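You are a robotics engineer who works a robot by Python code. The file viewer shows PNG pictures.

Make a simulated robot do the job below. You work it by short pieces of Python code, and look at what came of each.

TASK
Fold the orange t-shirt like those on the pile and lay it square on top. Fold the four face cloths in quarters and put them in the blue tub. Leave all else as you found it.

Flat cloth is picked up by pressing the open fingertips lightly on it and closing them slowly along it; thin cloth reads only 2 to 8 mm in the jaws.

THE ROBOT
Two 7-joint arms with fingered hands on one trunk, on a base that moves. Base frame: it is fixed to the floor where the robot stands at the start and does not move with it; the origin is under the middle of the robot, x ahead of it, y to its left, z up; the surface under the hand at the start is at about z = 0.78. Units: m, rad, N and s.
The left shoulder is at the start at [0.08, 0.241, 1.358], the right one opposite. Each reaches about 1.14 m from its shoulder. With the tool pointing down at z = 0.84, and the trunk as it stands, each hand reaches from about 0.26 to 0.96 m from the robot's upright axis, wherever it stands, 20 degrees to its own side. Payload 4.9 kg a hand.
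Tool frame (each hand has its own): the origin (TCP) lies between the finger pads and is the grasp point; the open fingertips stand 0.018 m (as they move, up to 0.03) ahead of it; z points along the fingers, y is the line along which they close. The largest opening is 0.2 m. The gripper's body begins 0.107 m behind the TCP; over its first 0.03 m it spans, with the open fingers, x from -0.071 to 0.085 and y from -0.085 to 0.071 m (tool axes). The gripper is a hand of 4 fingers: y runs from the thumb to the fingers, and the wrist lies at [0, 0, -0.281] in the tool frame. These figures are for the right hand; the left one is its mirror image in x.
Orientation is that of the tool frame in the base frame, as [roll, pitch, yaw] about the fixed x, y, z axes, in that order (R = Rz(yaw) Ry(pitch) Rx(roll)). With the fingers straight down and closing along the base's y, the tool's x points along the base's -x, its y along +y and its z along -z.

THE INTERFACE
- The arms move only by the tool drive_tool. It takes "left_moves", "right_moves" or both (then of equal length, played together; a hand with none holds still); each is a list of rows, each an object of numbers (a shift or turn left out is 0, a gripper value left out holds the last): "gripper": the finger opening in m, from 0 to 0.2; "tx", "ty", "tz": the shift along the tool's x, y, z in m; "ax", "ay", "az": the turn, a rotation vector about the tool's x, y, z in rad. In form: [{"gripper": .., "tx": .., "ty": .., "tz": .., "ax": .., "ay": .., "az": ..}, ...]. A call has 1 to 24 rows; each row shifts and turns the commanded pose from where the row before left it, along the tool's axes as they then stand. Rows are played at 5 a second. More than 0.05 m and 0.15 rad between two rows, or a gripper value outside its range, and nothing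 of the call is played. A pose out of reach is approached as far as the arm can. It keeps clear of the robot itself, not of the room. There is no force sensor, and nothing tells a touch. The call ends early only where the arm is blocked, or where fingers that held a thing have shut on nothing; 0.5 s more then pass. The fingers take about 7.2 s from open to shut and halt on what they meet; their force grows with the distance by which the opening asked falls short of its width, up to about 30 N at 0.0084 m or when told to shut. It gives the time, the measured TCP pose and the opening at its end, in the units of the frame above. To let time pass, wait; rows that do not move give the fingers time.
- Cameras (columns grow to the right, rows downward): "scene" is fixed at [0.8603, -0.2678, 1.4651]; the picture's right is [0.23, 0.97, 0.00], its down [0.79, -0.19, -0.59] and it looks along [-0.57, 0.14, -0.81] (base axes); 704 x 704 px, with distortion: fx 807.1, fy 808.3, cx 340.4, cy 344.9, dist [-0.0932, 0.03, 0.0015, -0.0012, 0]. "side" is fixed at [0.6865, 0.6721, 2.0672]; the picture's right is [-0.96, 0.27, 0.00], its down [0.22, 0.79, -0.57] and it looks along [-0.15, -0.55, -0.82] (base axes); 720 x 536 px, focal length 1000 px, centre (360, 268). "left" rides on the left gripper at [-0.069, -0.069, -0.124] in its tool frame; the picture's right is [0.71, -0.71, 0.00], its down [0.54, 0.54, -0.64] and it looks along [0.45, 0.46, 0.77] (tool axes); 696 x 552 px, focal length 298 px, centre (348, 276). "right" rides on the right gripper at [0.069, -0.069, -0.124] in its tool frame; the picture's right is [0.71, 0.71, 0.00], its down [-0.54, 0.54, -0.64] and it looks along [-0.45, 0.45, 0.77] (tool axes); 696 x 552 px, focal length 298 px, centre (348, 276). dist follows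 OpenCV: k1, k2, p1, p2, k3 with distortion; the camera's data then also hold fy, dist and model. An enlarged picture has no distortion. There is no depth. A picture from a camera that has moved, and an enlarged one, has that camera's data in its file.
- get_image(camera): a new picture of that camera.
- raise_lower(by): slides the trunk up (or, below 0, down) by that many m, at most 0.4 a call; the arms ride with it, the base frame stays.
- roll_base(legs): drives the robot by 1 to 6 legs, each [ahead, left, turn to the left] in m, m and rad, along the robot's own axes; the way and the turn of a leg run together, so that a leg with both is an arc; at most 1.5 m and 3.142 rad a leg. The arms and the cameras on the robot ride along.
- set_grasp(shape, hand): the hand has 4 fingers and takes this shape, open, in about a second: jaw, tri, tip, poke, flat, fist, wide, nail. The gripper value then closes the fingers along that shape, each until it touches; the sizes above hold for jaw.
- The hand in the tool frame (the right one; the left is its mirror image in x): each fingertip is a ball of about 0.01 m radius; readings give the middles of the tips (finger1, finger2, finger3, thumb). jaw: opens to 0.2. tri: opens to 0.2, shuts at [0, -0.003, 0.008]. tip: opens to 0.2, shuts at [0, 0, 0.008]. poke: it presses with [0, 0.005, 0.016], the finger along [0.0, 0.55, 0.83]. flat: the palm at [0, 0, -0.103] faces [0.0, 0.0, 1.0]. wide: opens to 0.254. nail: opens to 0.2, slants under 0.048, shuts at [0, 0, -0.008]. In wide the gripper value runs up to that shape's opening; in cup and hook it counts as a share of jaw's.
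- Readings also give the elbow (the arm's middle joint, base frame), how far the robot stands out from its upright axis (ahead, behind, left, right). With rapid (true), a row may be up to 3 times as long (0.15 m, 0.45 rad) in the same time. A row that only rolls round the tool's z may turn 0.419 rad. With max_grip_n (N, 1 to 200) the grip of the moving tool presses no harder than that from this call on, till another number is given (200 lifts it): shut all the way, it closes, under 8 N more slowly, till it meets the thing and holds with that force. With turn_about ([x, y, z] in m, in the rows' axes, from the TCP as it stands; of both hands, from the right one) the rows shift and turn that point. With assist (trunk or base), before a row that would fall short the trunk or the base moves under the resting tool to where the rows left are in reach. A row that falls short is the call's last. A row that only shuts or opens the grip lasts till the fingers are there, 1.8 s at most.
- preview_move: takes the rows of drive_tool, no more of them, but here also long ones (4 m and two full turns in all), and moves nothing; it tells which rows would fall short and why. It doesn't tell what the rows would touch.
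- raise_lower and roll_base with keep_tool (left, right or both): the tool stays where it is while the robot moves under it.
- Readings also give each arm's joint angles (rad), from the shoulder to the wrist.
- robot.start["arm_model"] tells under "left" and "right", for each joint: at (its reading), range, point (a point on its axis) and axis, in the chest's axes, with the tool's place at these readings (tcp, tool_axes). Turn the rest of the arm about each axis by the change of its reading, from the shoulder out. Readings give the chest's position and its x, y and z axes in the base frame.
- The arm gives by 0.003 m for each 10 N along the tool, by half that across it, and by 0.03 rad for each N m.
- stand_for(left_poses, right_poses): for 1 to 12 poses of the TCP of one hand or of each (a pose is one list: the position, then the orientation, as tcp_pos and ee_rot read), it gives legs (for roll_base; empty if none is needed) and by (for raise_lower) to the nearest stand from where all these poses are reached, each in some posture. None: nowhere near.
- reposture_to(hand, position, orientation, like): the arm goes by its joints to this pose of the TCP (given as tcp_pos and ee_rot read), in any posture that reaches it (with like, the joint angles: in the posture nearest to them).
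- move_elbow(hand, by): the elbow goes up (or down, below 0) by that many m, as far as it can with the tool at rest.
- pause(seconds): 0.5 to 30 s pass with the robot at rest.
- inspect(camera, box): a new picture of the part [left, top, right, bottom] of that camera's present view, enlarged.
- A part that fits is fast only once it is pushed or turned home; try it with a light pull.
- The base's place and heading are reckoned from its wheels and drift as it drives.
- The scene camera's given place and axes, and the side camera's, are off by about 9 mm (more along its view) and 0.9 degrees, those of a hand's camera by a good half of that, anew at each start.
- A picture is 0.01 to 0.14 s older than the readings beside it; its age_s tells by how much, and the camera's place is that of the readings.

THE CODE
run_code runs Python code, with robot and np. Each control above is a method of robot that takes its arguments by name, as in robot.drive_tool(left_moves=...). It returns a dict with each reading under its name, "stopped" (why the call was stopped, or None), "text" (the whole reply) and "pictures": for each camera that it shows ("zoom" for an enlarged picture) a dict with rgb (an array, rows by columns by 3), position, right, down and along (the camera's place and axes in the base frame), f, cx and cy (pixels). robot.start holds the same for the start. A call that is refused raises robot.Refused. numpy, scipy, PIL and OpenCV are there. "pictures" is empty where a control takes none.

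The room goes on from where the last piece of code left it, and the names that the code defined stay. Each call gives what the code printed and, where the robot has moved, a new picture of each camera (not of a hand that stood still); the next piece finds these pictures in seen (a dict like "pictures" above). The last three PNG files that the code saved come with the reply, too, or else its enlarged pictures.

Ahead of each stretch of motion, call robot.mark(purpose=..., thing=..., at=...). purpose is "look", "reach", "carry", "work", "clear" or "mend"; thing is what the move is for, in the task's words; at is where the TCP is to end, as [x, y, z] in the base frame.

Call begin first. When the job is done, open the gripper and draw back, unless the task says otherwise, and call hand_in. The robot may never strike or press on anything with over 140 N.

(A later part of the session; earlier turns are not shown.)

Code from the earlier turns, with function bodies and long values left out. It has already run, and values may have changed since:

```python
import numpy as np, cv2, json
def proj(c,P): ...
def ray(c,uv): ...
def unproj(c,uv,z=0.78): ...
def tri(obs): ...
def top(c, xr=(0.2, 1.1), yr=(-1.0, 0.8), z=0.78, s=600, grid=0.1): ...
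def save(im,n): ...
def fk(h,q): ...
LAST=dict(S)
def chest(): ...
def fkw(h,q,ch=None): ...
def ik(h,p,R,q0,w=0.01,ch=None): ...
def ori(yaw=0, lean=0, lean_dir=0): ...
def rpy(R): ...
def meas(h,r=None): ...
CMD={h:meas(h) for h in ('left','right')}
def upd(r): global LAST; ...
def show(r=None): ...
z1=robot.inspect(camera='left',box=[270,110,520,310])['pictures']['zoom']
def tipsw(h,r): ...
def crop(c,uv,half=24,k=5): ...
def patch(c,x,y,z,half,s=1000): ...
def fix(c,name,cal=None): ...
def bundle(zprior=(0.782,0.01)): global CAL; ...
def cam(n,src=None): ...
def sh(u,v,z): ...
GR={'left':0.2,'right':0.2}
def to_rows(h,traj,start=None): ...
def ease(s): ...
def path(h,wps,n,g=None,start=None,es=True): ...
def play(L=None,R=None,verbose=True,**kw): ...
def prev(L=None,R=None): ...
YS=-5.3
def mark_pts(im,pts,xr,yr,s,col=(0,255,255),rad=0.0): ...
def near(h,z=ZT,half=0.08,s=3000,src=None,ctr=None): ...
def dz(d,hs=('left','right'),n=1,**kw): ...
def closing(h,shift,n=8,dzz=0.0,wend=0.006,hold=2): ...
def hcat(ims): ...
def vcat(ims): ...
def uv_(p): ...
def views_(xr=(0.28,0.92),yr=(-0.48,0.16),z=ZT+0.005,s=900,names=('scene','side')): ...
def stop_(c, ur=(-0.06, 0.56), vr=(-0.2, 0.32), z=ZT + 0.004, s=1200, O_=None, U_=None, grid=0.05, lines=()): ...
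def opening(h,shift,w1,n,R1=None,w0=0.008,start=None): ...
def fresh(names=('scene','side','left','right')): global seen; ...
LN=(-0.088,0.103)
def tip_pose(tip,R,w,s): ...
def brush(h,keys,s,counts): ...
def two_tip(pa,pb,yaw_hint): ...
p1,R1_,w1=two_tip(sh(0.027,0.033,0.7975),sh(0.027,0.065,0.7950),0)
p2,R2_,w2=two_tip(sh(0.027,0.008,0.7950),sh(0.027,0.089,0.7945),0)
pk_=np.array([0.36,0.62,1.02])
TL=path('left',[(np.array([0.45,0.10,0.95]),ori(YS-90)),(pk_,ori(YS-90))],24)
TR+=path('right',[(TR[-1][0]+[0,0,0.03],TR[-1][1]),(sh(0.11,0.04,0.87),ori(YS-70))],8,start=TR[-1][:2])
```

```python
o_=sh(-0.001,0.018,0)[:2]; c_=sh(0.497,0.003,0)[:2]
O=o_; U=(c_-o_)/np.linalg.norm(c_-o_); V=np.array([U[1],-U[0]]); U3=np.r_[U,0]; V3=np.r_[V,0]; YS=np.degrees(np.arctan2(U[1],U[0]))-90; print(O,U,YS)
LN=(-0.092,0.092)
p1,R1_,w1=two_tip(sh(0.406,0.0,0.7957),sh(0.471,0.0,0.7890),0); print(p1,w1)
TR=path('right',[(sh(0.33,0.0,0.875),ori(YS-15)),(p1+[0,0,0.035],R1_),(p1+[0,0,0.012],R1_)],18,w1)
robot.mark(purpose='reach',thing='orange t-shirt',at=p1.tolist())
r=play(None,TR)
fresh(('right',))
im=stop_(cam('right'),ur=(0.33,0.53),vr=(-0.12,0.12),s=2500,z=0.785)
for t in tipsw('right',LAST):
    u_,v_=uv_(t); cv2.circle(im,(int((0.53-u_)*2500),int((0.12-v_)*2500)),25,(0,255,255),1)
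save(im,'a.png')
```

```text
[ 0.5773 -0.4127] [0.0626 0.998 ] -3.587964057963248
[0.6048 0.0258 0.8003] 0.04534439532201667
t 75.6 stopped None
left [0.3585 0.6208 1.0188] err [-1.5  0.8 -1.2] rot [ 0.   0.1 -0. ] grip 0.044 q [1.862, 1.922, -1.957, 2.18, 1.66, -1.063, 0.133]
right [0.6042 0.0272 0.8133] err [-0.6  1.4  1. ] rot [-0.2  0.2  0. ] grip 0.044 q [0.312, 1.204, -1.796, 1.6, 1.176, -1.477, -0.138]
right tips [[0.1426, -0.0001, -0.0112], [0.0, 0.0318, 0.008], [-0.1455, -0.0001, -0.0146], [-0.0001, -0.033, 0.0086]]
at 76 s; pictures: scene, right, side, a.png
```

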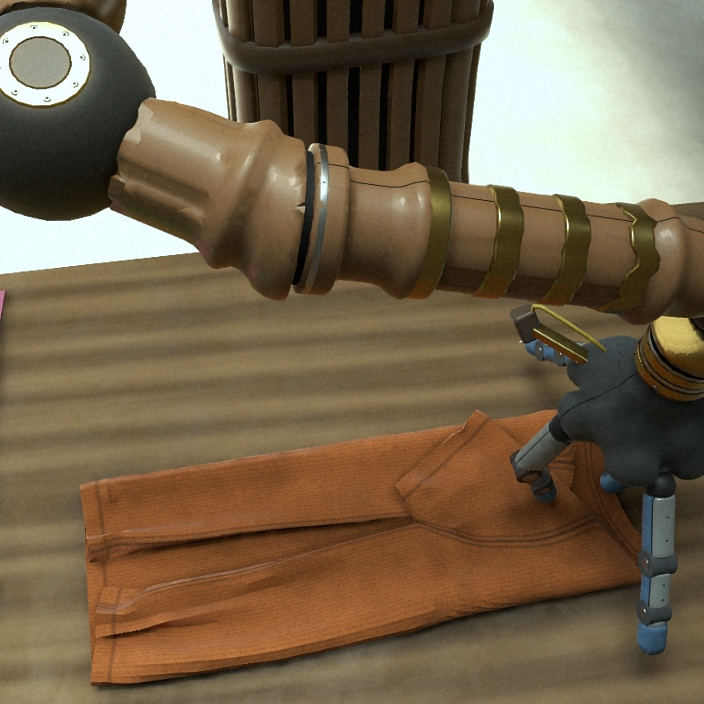

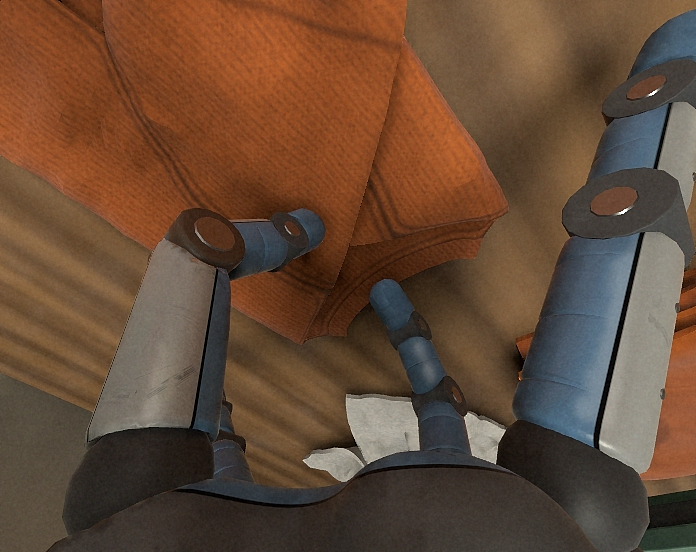

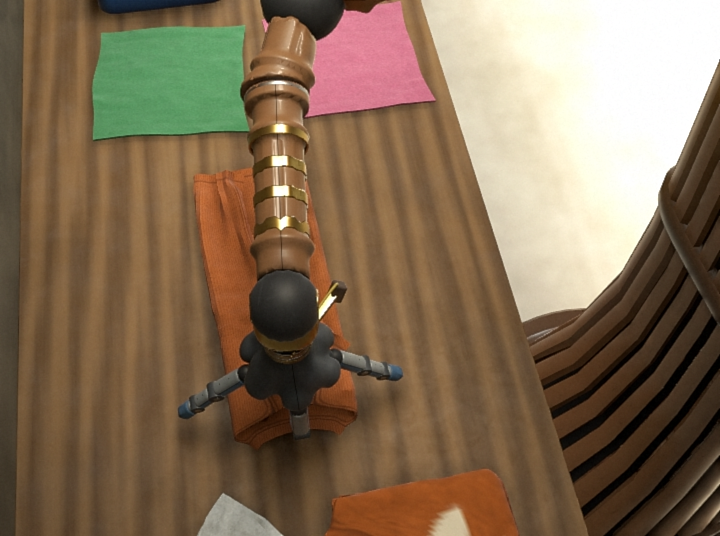

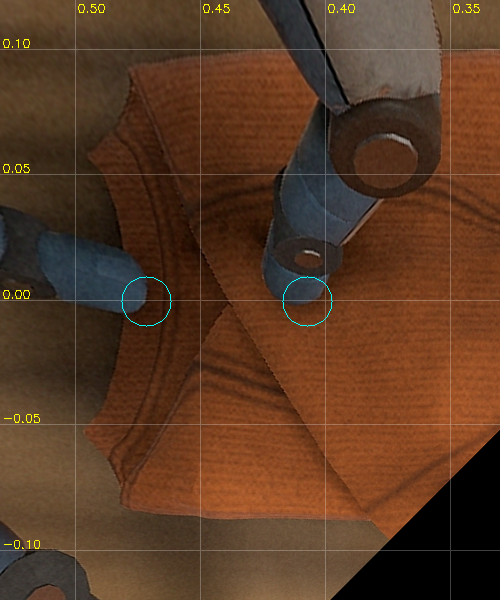

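```python
def pinch_rows(pa,pb,moving,n=None,maxtilt=11,wend=0.006,hold=2,dz_end=0.0,share=1.0):
    """pa thumb tip, pb finger2 tip; the moving one ('a' or 'b') travels 'share' of the way"""
    pa=np.array(pa,float);pb=np.array(pb,float); d=(pb-pa); dh=np.linalg.norm(d[:2]); e=np.r_[d[:2]/dh,0]
    w0=np.linalg.norm(d)-0.02; n=n or int(np.ceil(w0/0.005)); out=[]
    for i in range(1,n+1):
        w=w0*(1-i/n); D=max(w,wend)+0.02
        dzz=np.clip(d[2],-D*np.sin(np.radians(maxtilt)),D*np.sin(np.radians(maxtilt))); h=np.sqrt(D*D-dzz*dzz); tr=dh-h
        if moving=='b': a_=pa+e*tr*(1-share); b_=a_+e*h; b_[2]=pb[2]; a_[2]=b_[2]-dzz
        else: b_=pb-e*tr*(1-share); a_=b_-e*h; a_[2]=pa[2]; b_[2]=a_[2]+dzz
        p,R,_=two_tip(a_,b_,0); out.append((p+[0,0,dz_end*i/n],R,w))
    return out+[out[-1]]*hold
pa=sh(0.405,0.0,0.7957); pb=sh(0.470,0.0,0.7890); p1,R1_,w1=two_tip(pa,pb,0)
robot.mark(purpose='reach',thing='orange t-shirt',at=sh(0.418,0,0.80).tolist())
r=play(None,path('right',[(p1,R1_)],4))
r=play(None,pinch_rows(pa,pb,'b'))
zr=robot.inspect(camera='right',box=[240,160,480,350])
```

```text
t 76.8 stopped None
left [0.3586 0.6207 1.0187] err [-1.4  0.7 -1.3] rot [ 0.   0.1 -0. ] grip 0.044 q [1.862, 1.922, -1.957, 2.18, 1.66, -1.063, 0.133]
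right [0.604  0.0264 0.8024] err [-0.8  1.6  2.1] rot [0.  0.1 0. ] grip 0.0459 q [0.314, 1.19, -1.803, 1.588, 1.161, -1.463, -0.143]
right tips [[0.1426, -0.0001, -0.0112], [0.0, 0.0318, 0.008], [-0.1455, -0.0001, -0.0146], [-0.0008, -0.0321, 0.0079]]
t 79.7 stopped None
left [0.3588 0.6207 1.0187] err [-1.2  0.7 -1.3] rot [ 0.   0.1 -0. ] grip 0.044 q [1.862, 1.922, -1.957, 2.18, 1.66, -1.063, 0.133]
right [0.6033 0.0077 0.8006] err [-0.3  1.9  1.3] rot [-0.1  0.2  0. ] grip 0.0155 q [0.291, 1.203, -1.822, 1.566, 1.168, -1.525, -0.138]
right tips [[0.1165, -0.0001, 0.0062], [-0.0002, 0.009, 0.0032], [-0.1287, -0.0003, 0.0004], [0.0, -0.0098, 0.004]]
at 80 s; pictures: scene, right, side, 082_zoom.png
```

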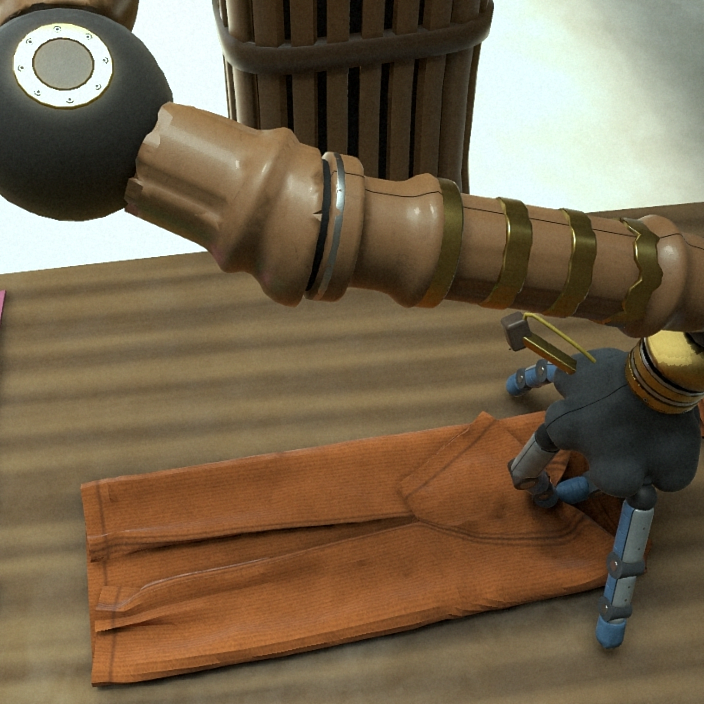

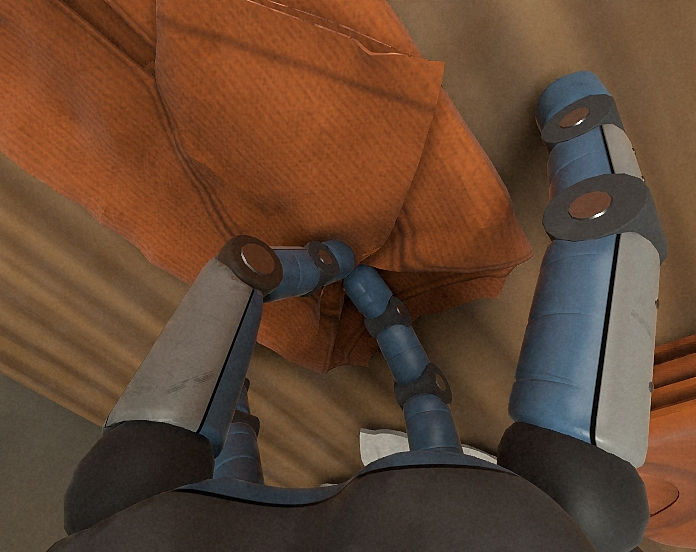

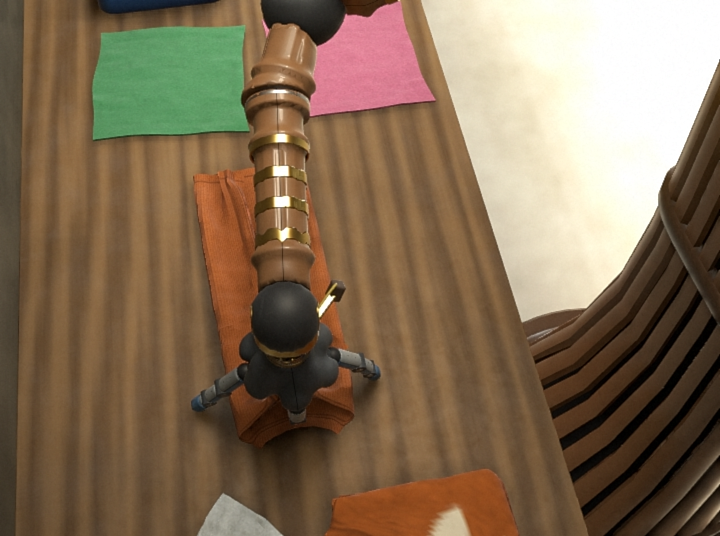

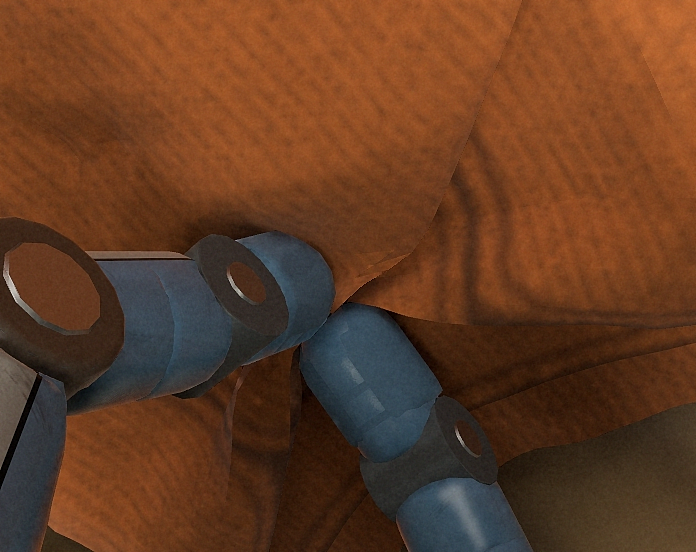

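```python
im=stop_(cam('right'),ur=(0.33,0.53),vr=(-0.12,0.12),s=2500,z=0.785)
zs=robot.inspect(camera='side',box=[215,370,375,470])['pictures']['zoom']
save(hcat([im,stop_(fix(zs,'side'),ur=(0.33,0.53),vr=(-0.12,0.12),s=2500,z=0.785)]),'a.png')
save(zs['rgb'],'b.png')
save(robot.inspect(camera='scene',box=[490,400,680,590])['pictures']['zoom']['rgb'],'c.png')
```

```text
at 80 s; pictures: a.png, b.png, c.png
```

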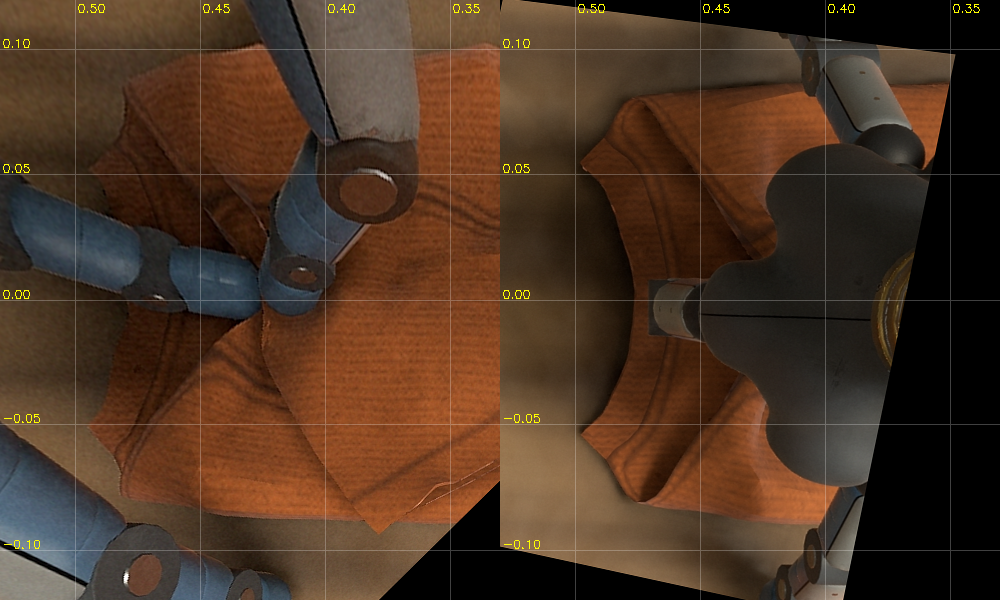

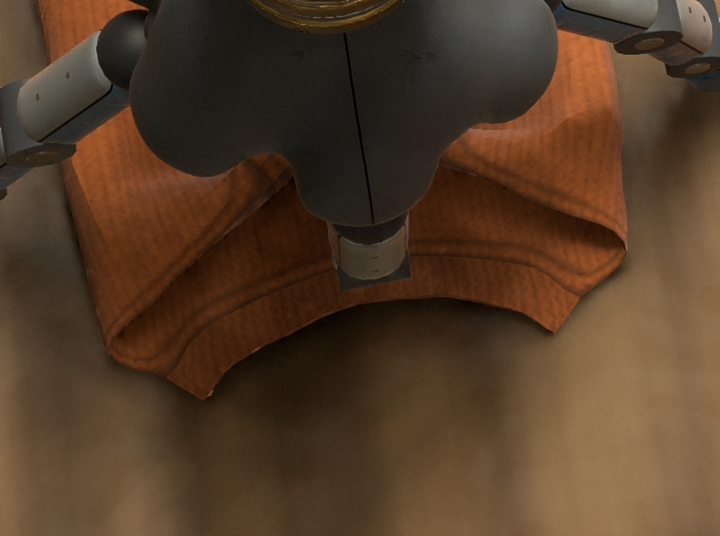

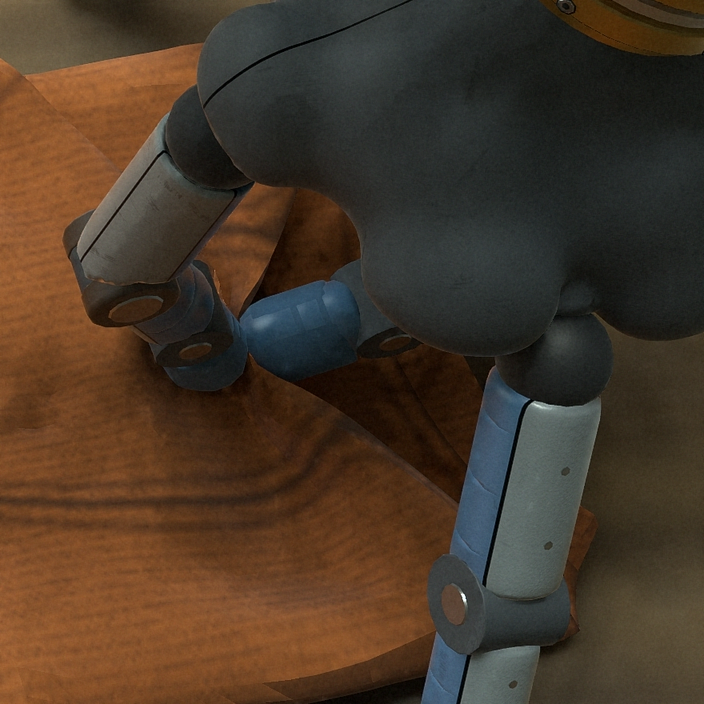

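```python
u0,v0=uv_(CMD['right'][0]); print(u0,v0); Rp=CMD['right'][1]
W=[(sh(0.247+(u0-0.247)*np.cos(t),0,0.80+0.160*np.sin(t)),Rp) for t in np.radians([15,35])]
robot.mark(purpose='work',thing='orange t-shirt',at=sh(0.085,0,0.83).tolist())
r=play(None,path('right',W,7))
zs=robot.inspect(camera='side',box=[180,310,420,470])
```

```text
0.4192876253478319 -1.2511367592986625e-16
t 81.7 stopped None
left [0.3588 0.6208 1.0186] err [-1.2  0.8 -1.4] rot [ 0.   0.1 -0. ] grip 0.044 q [1.862, 1.922, -1.957, 2.178, 1.66, -1.063, 0.133]
right [ 0.601  -0.0238  0.8926] err [-0.6  1.5  0.8] rot [-0.1  0.2  0. ] grip 0.0155 q [0.387, 1.302, -1.752, 1.738, 1.253, -1.635, -0.113]
right tips [[0.1162, -0.0004, 0.0062], [-0.0002, 0.009, 0.0032], [-0.1287, -0.0003, 0.0004], [0.0, -0.0098, 0.004]]
at 82 s; pictures: scene, right, side, 087_zoom.png
```

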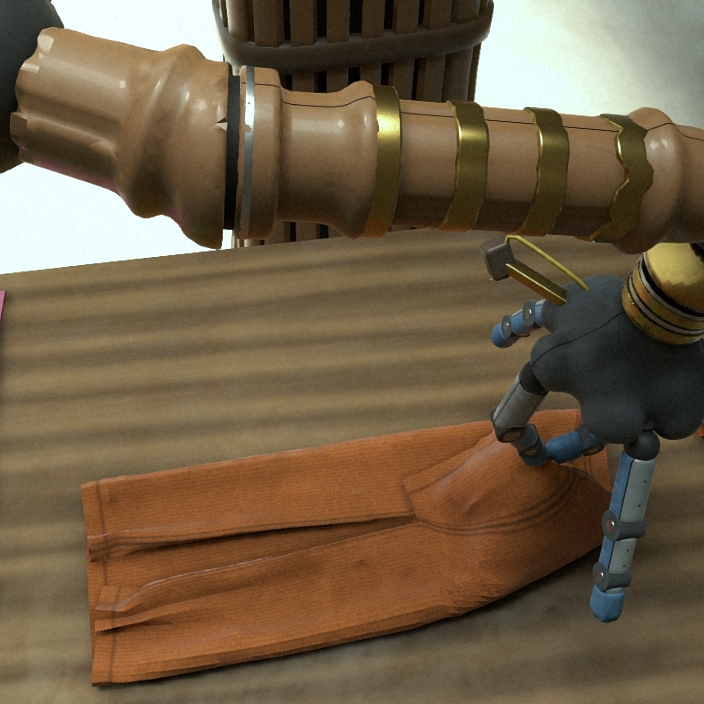

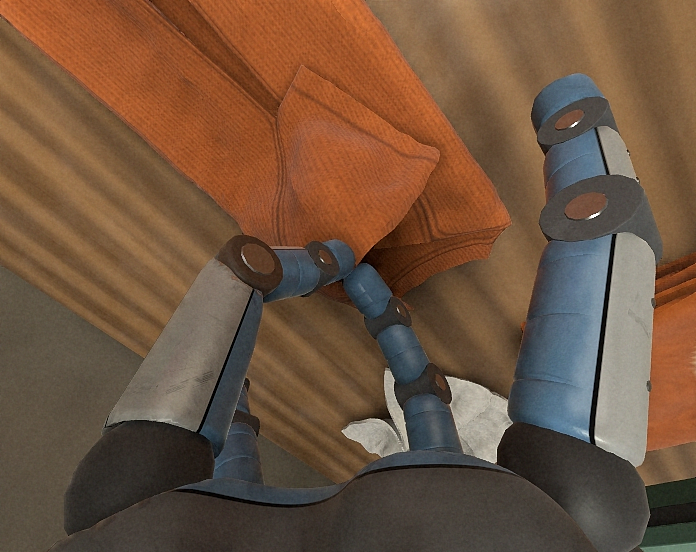

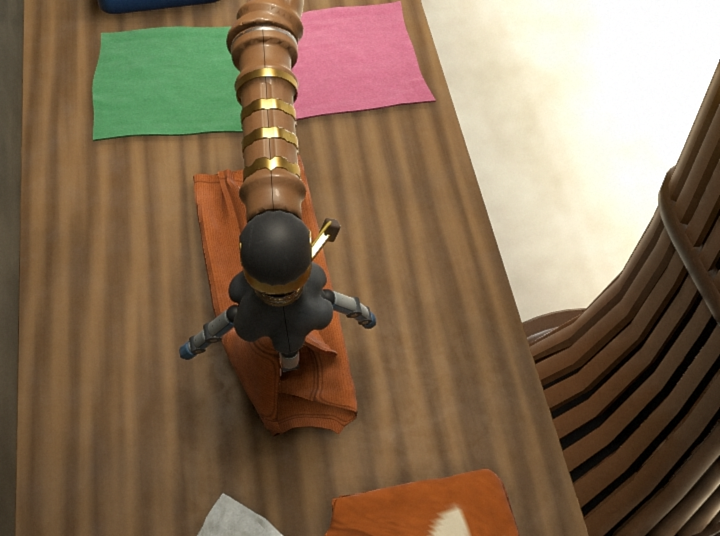

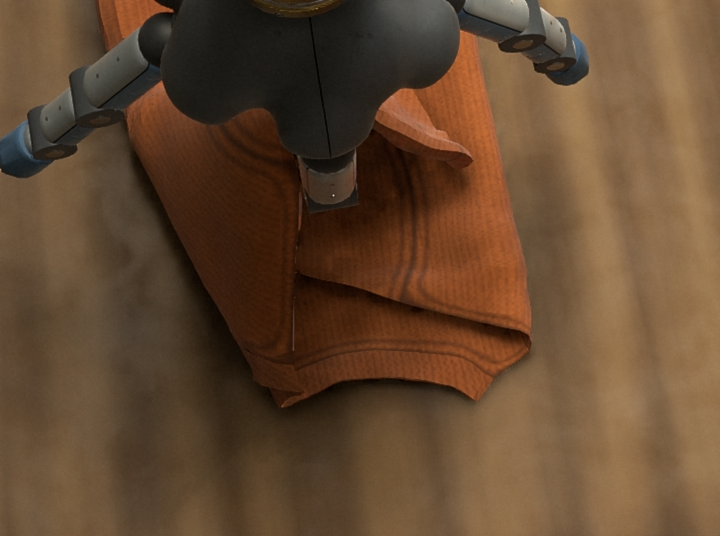

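```python
W=[(sh(0.247+(u0-0.247)*np.cos(t),vv,0.80+0.160*np.sin(t)),Rp) for t,vv in ((np.radians(18),0.006),(np.radians(4),0.002))]
robot.mark(purpose='mend',thing='orange t-shirt',at=W[-1][0].tolist())
r=play(None,path('right',W,8))
fresh()
save(hcat([stop_(cam('scene'),lines=LN,vr=(-0.15,0.15)),stop_(cam('side'),lines=LN,vr=(-0.15,0.15))]),'a.png')
```

```text
t 84.1 stopped None
left [0.3588 0.6208 1.0187] err [-1.2  0.8 -1.3] rot [ 0.   0.1 -0. ] grip 0.044 q [1.862, 1.923, -1.957, 2.18, 1.662, -1.063, 0.133]
right [0.6053 0.0068 0.8123] err [-0.2  1.5  1.1] rot [-0.2  0.2  0. ] grip 0.0155 q [0.295, 1.222, -1.815, 1.58, 1.185, -1.536, -0.136]
right tips [[0.1162, -0.0004, 0.0062], [-0.0002, 0.009, 0.0032], [-0.1287, -0.0003, 0.0004], [0.0, -0.0098, 0.004]]
at 84 s; pictures: scene, right, side, a.png
```

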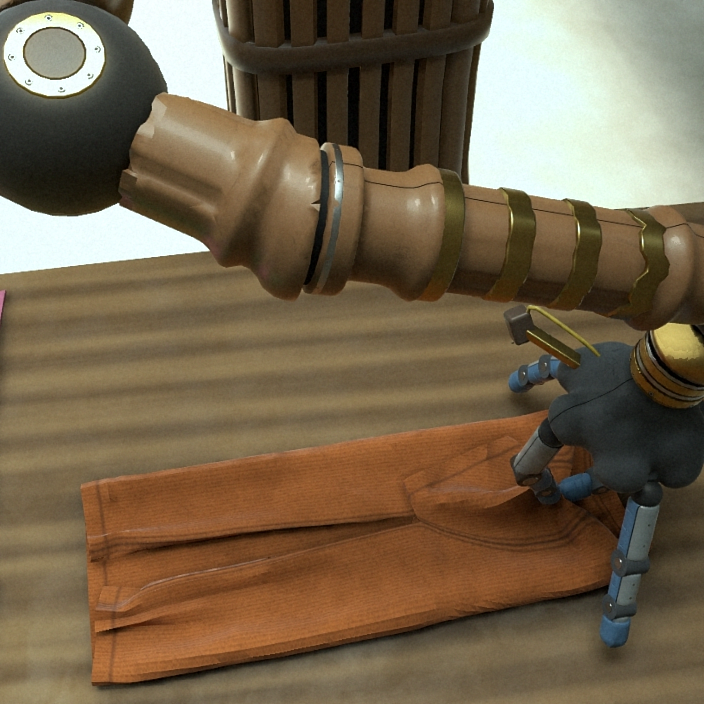

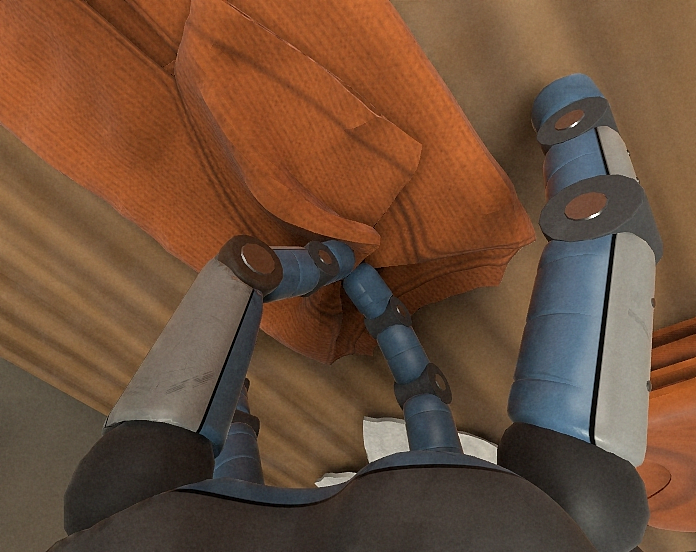

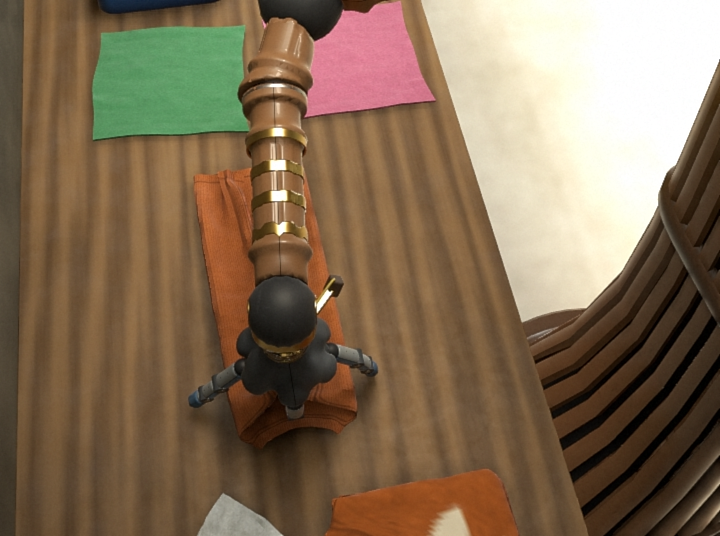

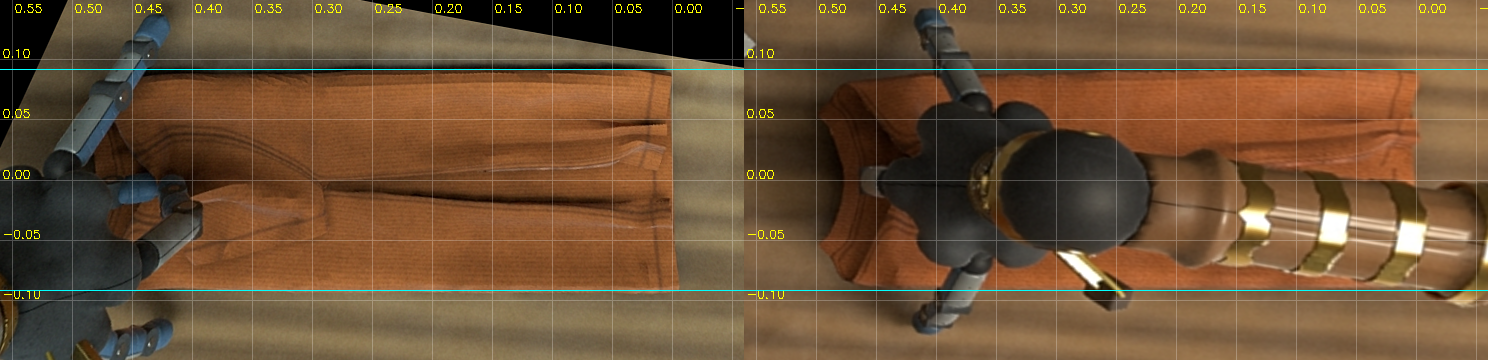

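```python
def pv(Lw,Rw):
    a={}
    if Lw: a['left_moves']=to_rows('left',[(np.array(p),R,None) for p,R in Lw])
    if Rw: a['right_moves']=to_rows('right',[(np.array(p),R,None) for p,R in Rw])
    return robot.preview_move(**a)
for tilt in (0,10,18):
  for half in (0.08,0.07,0.06,0.05):
    RL=ori(YS-90,tilt,YS); RR=ori(YS+90,tilt,YS+180)
    Lw=[((0.40,0.2,0.98),ori(YS-90)),(sh(0.1,-0.15,0.90),RL),(sh(0.015,-0.12,0.82),RL),(sh(0.015,-half,0.805),RL)]
    Rw=[(sh(0.2,0.1,0.92),ori(YS+45)),(sh(0.05,0.15,0.90),RR),(sh(0.015,0.12,0.82),RR),(sh(0.015,half,0.805),RR)]
    t=pv(Lw,Rw)['text']; print(tilt,half,t.split('left fingertips')[0][:500])
```

```text
0 0.08 every row is in reach

0 0.07 every row is in reach

0 0.06 every row is in reach

0 0.05 every row is in reach

10 0.08 every row is in reach

10 0.07 every row is in reach

10 0.06 every row is in reach

10 0.05 every row is in reach

18 0.08 every row is in reach

18 0.07 every row is in reach

18 0.06 every row is in reach

18 0.05 every row is in reach
at 84 s; pictures: scene, side
```

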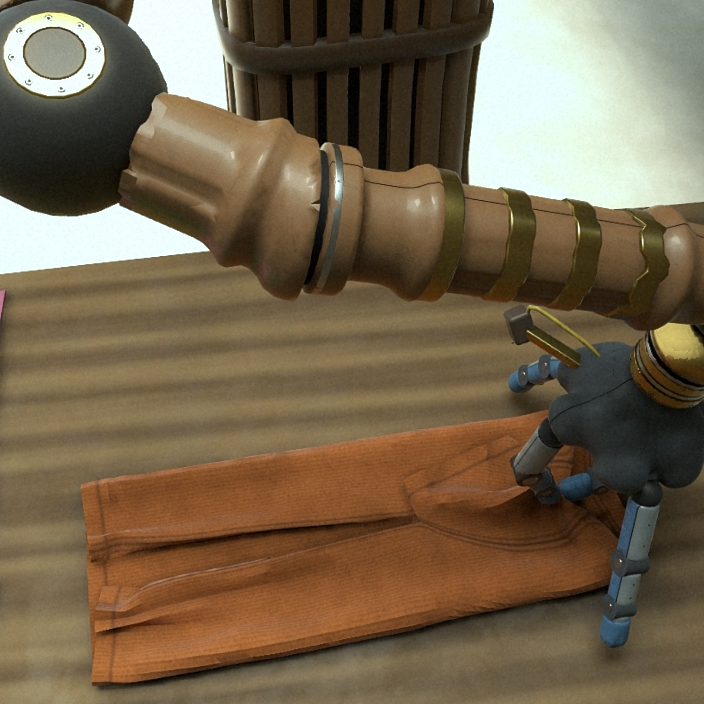

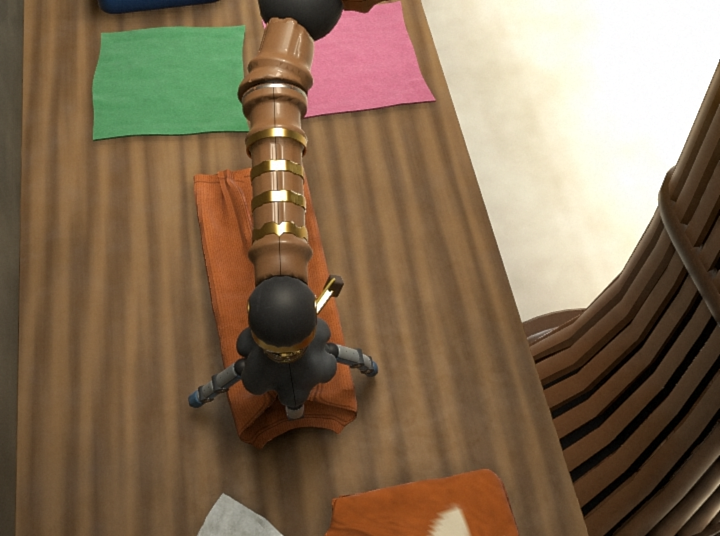

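```python
c=cam('right'); p,R=meas('right')
def onplane(uv,axis,val):
    o=R.T@(c['position']-p); d=R.T@ray(c,uv); t=(val-o[axis])/d[axis]; return o+t*d
for nm,uv in dict(thPIP=(258,259),thDIP=(322,257),f2DIP=(396,311),f2PIP=(435,380),thPIP45=(215,235),thDIP45=(291,229),f2DIP45=(421,327),f2PIP45=(455,396),thPIP200=(121,200),thDIP200=(143,121)).items():
    print(nm,onplane(uv,0,0.011))
for nm,uv in dict(idlePIP=(591,204),idleDIP=(572,117),idlePIPo=(625,199),idleDIPo=(662,80)).items(): print(nm,onplane(uv,1,-0.011))
# outline of the hand body from the fixed cameras: overlay circles of known radius
zs=robot.inspect(camera='side',box=[170,260,410,440])['pictures']['zoom']; cz=fix(zs,'side'); im=zs['rgb'].copy()
th=np.linspace(0,2*np.pi,60)
for z_,rad,col in ((-0.12,0.07,(255,255,0)),(-0.281,0.05,(0,255,255))):
    pts=proj(cz,p+(np.stack([rad*np.cos(th),rad*np.sin(th),np.full(60,z_)],1))@R.T); cv2.polylines(im,[pts.astype(np.int32)],True,col,1)
save(im,'a.png')
zs=robot.inspect(camera='scene',box=[440,260,704,660])['pictures']['zoom']; cz=fix(zs,'scene'); im=zs['rgb'].copy()
for z_,rad,col in ((-0.12,0.07,(255,255,0)),(-0.18,0.035,(0,255,255))):
    pts=proj(cz,p+(np.stack([rad*np.cos(th),rad*np.sin(th),np.full(60,z_)],1))@R.T); cv2.polylines(im,[pts.astype(np.int32)],True,col,1)
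save(im,'b.png')
```

```text
thPIP [ 0.011  -0.0533 -0.045 ]
thDIP [ 0.011  -0.0269 -0.019 ]
f2DIP [ 0.011   0.0254 -0.017 ]
f2PIP [ 0.011   0.0498 -0.0466]
thPIP45 [ 0.011  -0.0682 -0.0469]
thDIP45 [ 0.011  -0.0446 -0.0163]
f2DIP45 [ 0.011   0.0487 -0.0141]
f2PIP45 [ 0.011   0.0672 -0.0484]
thPIP200 [ 0.011  -0.0904 -0.0556]
thDIP200 [ 0.011  -0.1034 -0.0195]
idlePIP [ 0.0922 -0.011  -0.0591]
idleDIP [ 0.1074 -0.011  -0.0233]
idlePIPo [ 0.0968 -0.011  -0.0631]
idleDIPo [ 0.123  -0.011  -0.0344]
at 84 s; pictures: a.png, b.png
```

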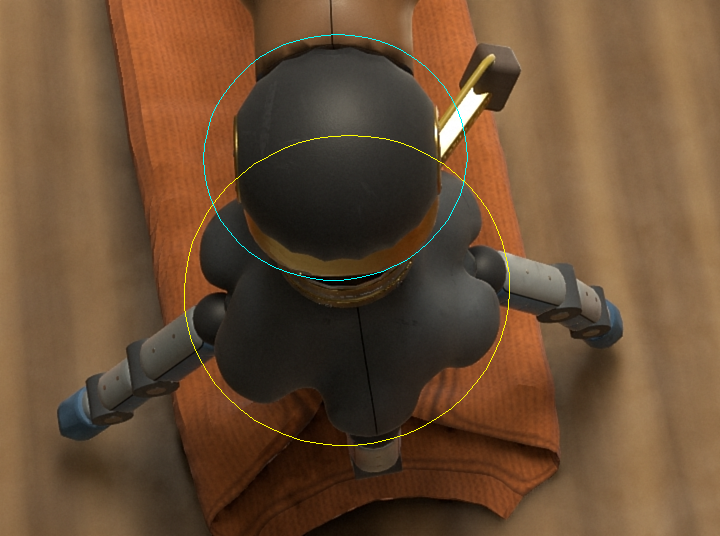

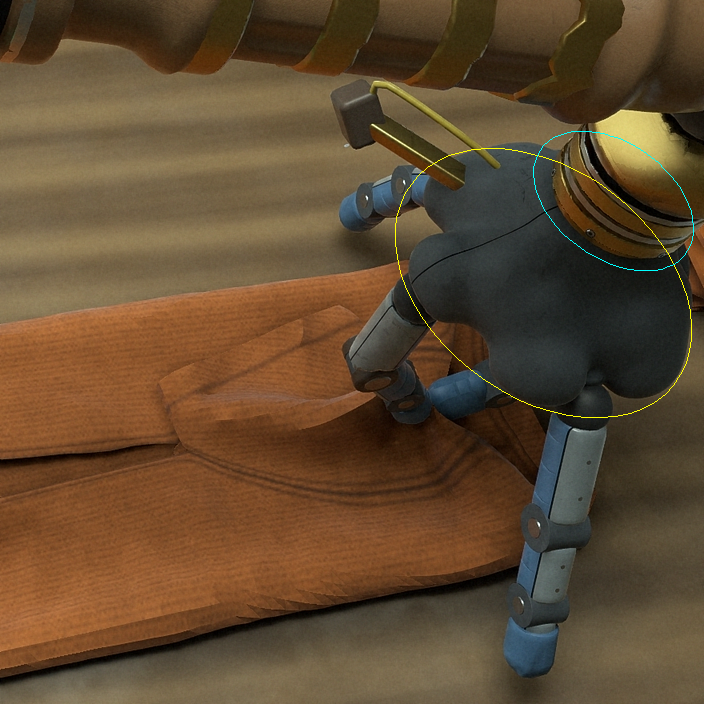

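```python
def finger(w):
    ws=[0,0.045,0.2]
    return np.array([[0.056,-0.103],[np.interp(w,ws,[0.052,0.068,0.090]),np.interp(w,ws,[-0.046,-0.047,-0.056])],[np.interp(w,ws,[0.026,0.046,0.103]),np.interp(w,ws,[-0.018,-0.015,-0.02])],[w/2+0.01,0.008]])
def spheres(h,p,R,w,shape='tip',q=None):
    S_=[]
    def chain(pts,r):
        for a,b in zip(pts,pts[1:]):
            for t in np.linspace(0,1,6): S_.append(np.r_[a+(b-a)*t,r])
    f=finger(w)
    for s in (1,-1):
        ch=[np.array([0,s*a,b]) for a,b in f]; chain(ch[:3],0.013); chain(ch[2:],0.0105)
        idl=[f] if shape=='jaw' else ([np.array([[0.056,-0.103],[0.099,-0.064],[0.124,-0.035],[0.146,-0.013]])]+([finger(0.213)] if w<0.012 else []))
        for g in idl:
            ch=[np.array([s*a,0,b]) for a,b in g]; chain(ch[:3],0.013); chain(ch[2:],0.0105)
    for a in np.radians(np.arange(0,360,22.5)):
        for z in (-0.122,-0.14): S_.append(np.r_[0.051*np.cos(a),0.051*np.sin(a),z,0.02])
    chain([np.array([0,0,-0.15]),np.array([0,0,-0.281])],0.042)
    sx=1 if h=='right' else -1
    chain([np.array([0.035*sx,-0.035,-0.15]),np.array([0.072*sx,-0.072,-0.13])],0.016)
    S_=np.array(S_); S_[:,:3]=S_[:,:3]@R.T+p
    if q is not None:
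        pts=fkw(h,q)[2]; ex=[np.r_[pts[3]+(pts[5]-pts[3])*t,0.062-0.02*t] for t in np.linspace(0,1,14)]+[np.r_[pts[1]+(pts[3]-pts[1])*t,0.065] for t in np.linspace(0,1,10)]
        S_=np.vstack([S_,ex])
    return S_
def gap(A,B):
    d=np.linalg.norm(A[:,None,:3]-B[None,:,:3],axis=2)-A[:,None,3]-B[None,:,3]; i,j=np.unravel_index(d.argmin(),d.shape); return d[i,j],A[i,2]
def check(TL,TR,arms=True,shape='tip',step=1):
    w={h:GR[h] for h in GR}; q={h:np.array(LAST[h+'_joint angles']) for h in GR}; out=[]
    n=len(TL or TR)
    for i in range(n):
        Sx={}
        for h,T in (('left',TL),('right',TR)):
            p,R,g=T[i] if T else (*CMD[h],None)
            if g is not None: w[h]=g
            if arms and (i%step==0 or i==n-1): q[h],e1,e2=ik(h,p,R,q[h])
            Sx[h]=spheres(h,p,R,max(w[h],0.004),shape,q[h] if arms else None)
        if i%step==0 or i==n-1: out.append(round(gap(Sx['left'],Sx['right'])[0]*1000))
    print('gaps mm',out,'q',q); return min(out)
pR=CMD['right'][0]
TR=opening('right',[0,0,0.004],0.034,5)
TR+=path('right',[(pR+[0,0,0.05],ori(YS+10)),(sh(0.20,0.12,0.90),ori(YS+60))],15,start=TR[-1][:2])
TL=path('left',[(np.array([0.38,0.30,0.99]),ori(YS-90)),(np.array([0.40,0.0,0.93]),ori(YS-90))],20,0.034)
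check(TL,TR,step=2)
robot.mark(purpose='reach',thing='orange t-shirt',at=sh(0.02,0.07,0.803).tolist())
r=play(TL,TR)
fresh()
save(hcat([stop_(cam('scene'),lines=LN,vr=(-0.15,0.15)),stop_(cam('right'),lines=LN,vr=(-0.15,0.15))]),'a.png')
```

```text
gaps mm [352, 352, 336, 279, 227, 187, 180, 196, 212, 232, 239] q {'left': array([ 0.4417,  1.4316, -1.8944,  2.2987,  1.2499, -1.43  ,  1.8404]), 'right': array([ 0.755 ,  1.4071, -1.7975,  1.6166,  1.3945, -1.3529, -1.6561])}
!! clock: 86.6
left_tcp_pos: [0.3771, 0.3487, 0.995]
left_ee_rot: [-3.134, 0.004, 1.506]
left_grip_width: 0.0338
left_shape: tip
left_fingertips: [[-0.1432, 0.0005, -0.0105], [0.0004, 0.0259, 0.0085], [0.1457, 0.0004, -0.0137], [0.0005, -0.0271, 0.0077]]
left_joint angles: [1.422, 1.826, -1.972, 2.562, 1.379, -1.14, 1.065]
left_elbow: [0.182, 0.667, 1.456]
left hand out of reach, approached as far as the arm can: row 10 (row 10: joint 4 at its end (1 is at the shoulder); short by 0.041 m and 0.0 rad)
right_tcp_pos: [0.6059, 0.005, 0.8676]
right_ee_rot: [3.138, 0.002, -2.962]
right_grip_width: 0.0344
right_shape: tip
right_fingertips: [[0.1463, 0.0, -0.012], [0.0, 0.0274, 0.0076], [-0.146, -0.0005, -0.0114], [0.0001, -0.0265, 0.0091]]
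right_joint angles: [0.447, 1.257, -1.763, 1.752, 1.223, -1.443, -0.394]
right_elbow: [0.479, -0.387, 1.213]
left joints allow a turn about the tool's z of: [4.014, -1.92]
right joints allow a turn about the tool's z of: [3.84, -2.618]
trunk travel left (down, up): [-0.376, 0.464]
robot x, y, heading: [0.0016, -0.0002, -0.003]
stands out: [0.76, 0.3, 0.76, 0.46]
chest position: [0.0021, 0.001, 1.3595]
chest axes: [[1.0, 0.0002, -0.0016], [-0.0002, 1.0, -0.0007], [0.0016, 0.0007, 1.0]]
t 86.6 stopped None
left [0.3771 0.3487 0.995 ] err [-22.9 348.7  65. ] rot [-0.2  0.4 -0.1] grip 0.0338 q [1.422, 1.826, -1.972, 2.562, 1.379, -1.14, 1.065]
right [0.6059 0.005  0.8676] err [-103.7  225.6  -32.4] rot [  0.2   0.  -46.1] grip 0.0344 q [0.447, 1.257, -1.763, 1.752, 1.223, -1.443, -0.394]
Traceback (most recent call last):
  File "code45", line 46, in <module>
    r=play(TL,TR)
  File "code14", line 41, in play
    print('!!',r['text']); show(); raise RuntimeError('stopped')
                                   ^^^^^^^^^^^^^^^^^^^^^^^^^^^^^
RuntimeError: stopped
at 87 s; pictures: scene, right, left, side
```

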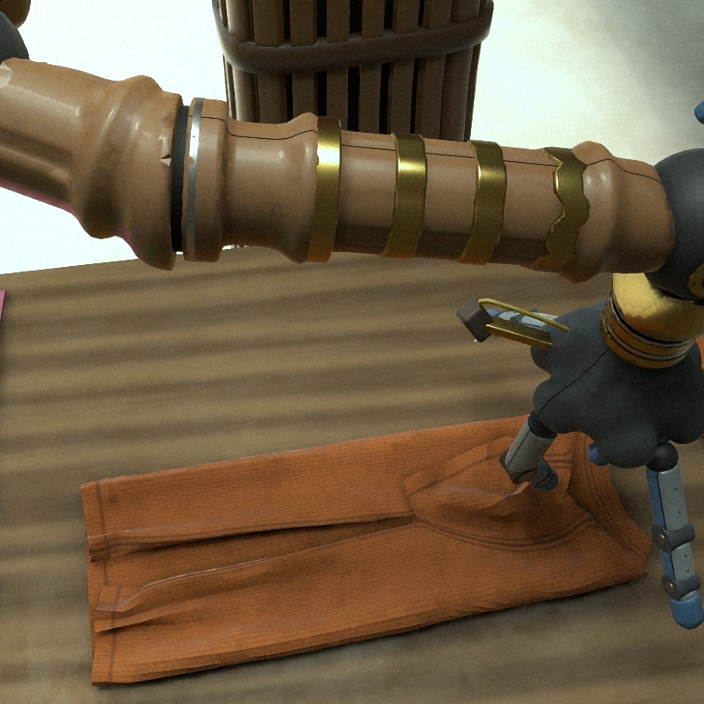

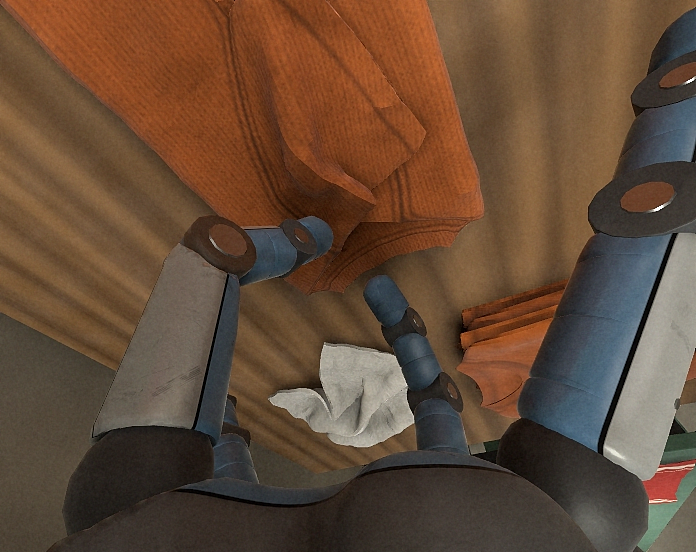

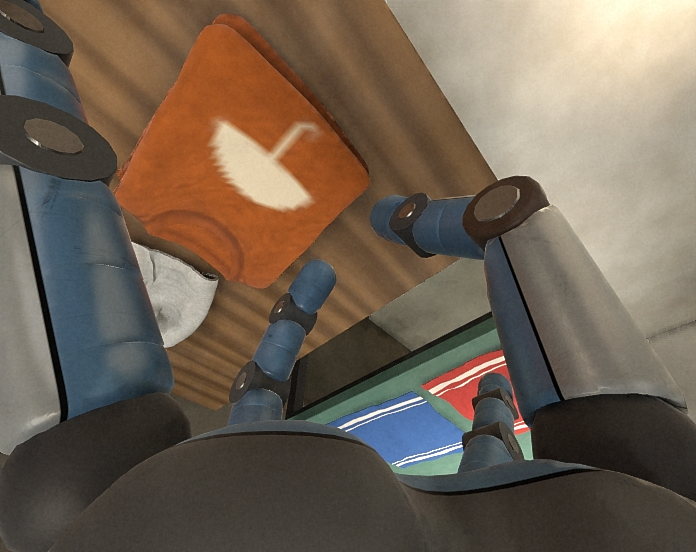

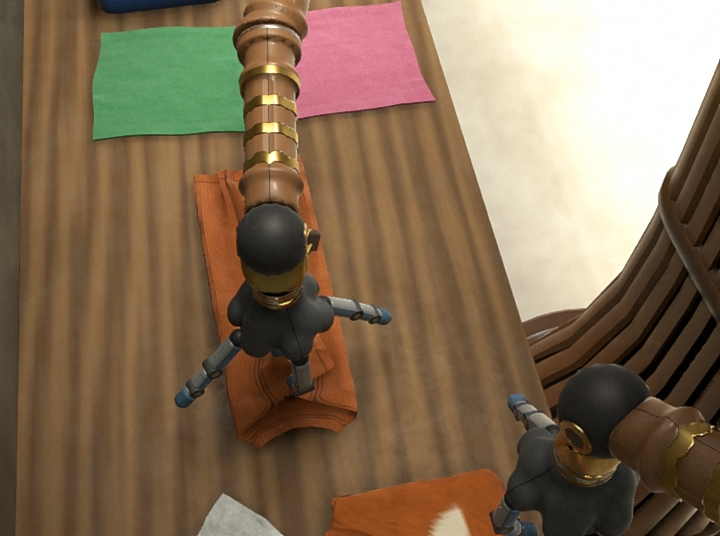

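```python
CMD['right']=TR[9][:2]; CMD['left']=(meas('left')[0],ori(-93.6)); CMD['left']=meas('left'); show()
P5=dict(seen)
zp=robot.inspect(camera='left',box=[60,0,430,295])['pictures']['zoom']
zt=robot.inspect(camera='left',box=[290,310,540,500])['pictures']['zoom']
save(hcat([zp['rgb'],zt['rgb']]),'b.png')
save(hcat([stop_(cam('scene'),lines=LN,ur=(0.25,0.52),vr=(-0.13,0.13),s=2000,z=0.795),stop_(cam('right'),lines=LN,ur=(0.25,0.52),vr=(-0.13,0.13),s=2000,z=0.795)]),'a.png')
save(hcat([top(fix(zp,'left'),(0.33,0.66),(0.13,0.46),0.815,1500,0.05),top(fix(z1,'left'),(0.33,0.66),(0.13,0.46),0.815,1500,0.05)]),'c.png')
```

```text
t 86.6 stopped None
left [0.3771 0.3487 0.995 ] err [0. 0. 0.] rot [0. 0. 0.] grip 0.0338 q [1.422, 1.826, -1.972, 2.562, 1.379, -1.14, 1.065]
right [0.6059 0.005  0.8676] err [-0.4  1.4  1.2] rot [ 0.2 -0.1 -0. ] grip 0.0344 q [0.447, 1.257, -1.763, 1.752, 1.223, -1.443, -0.394]
at 87 s; pictures: b.png, a.png, c.png
```

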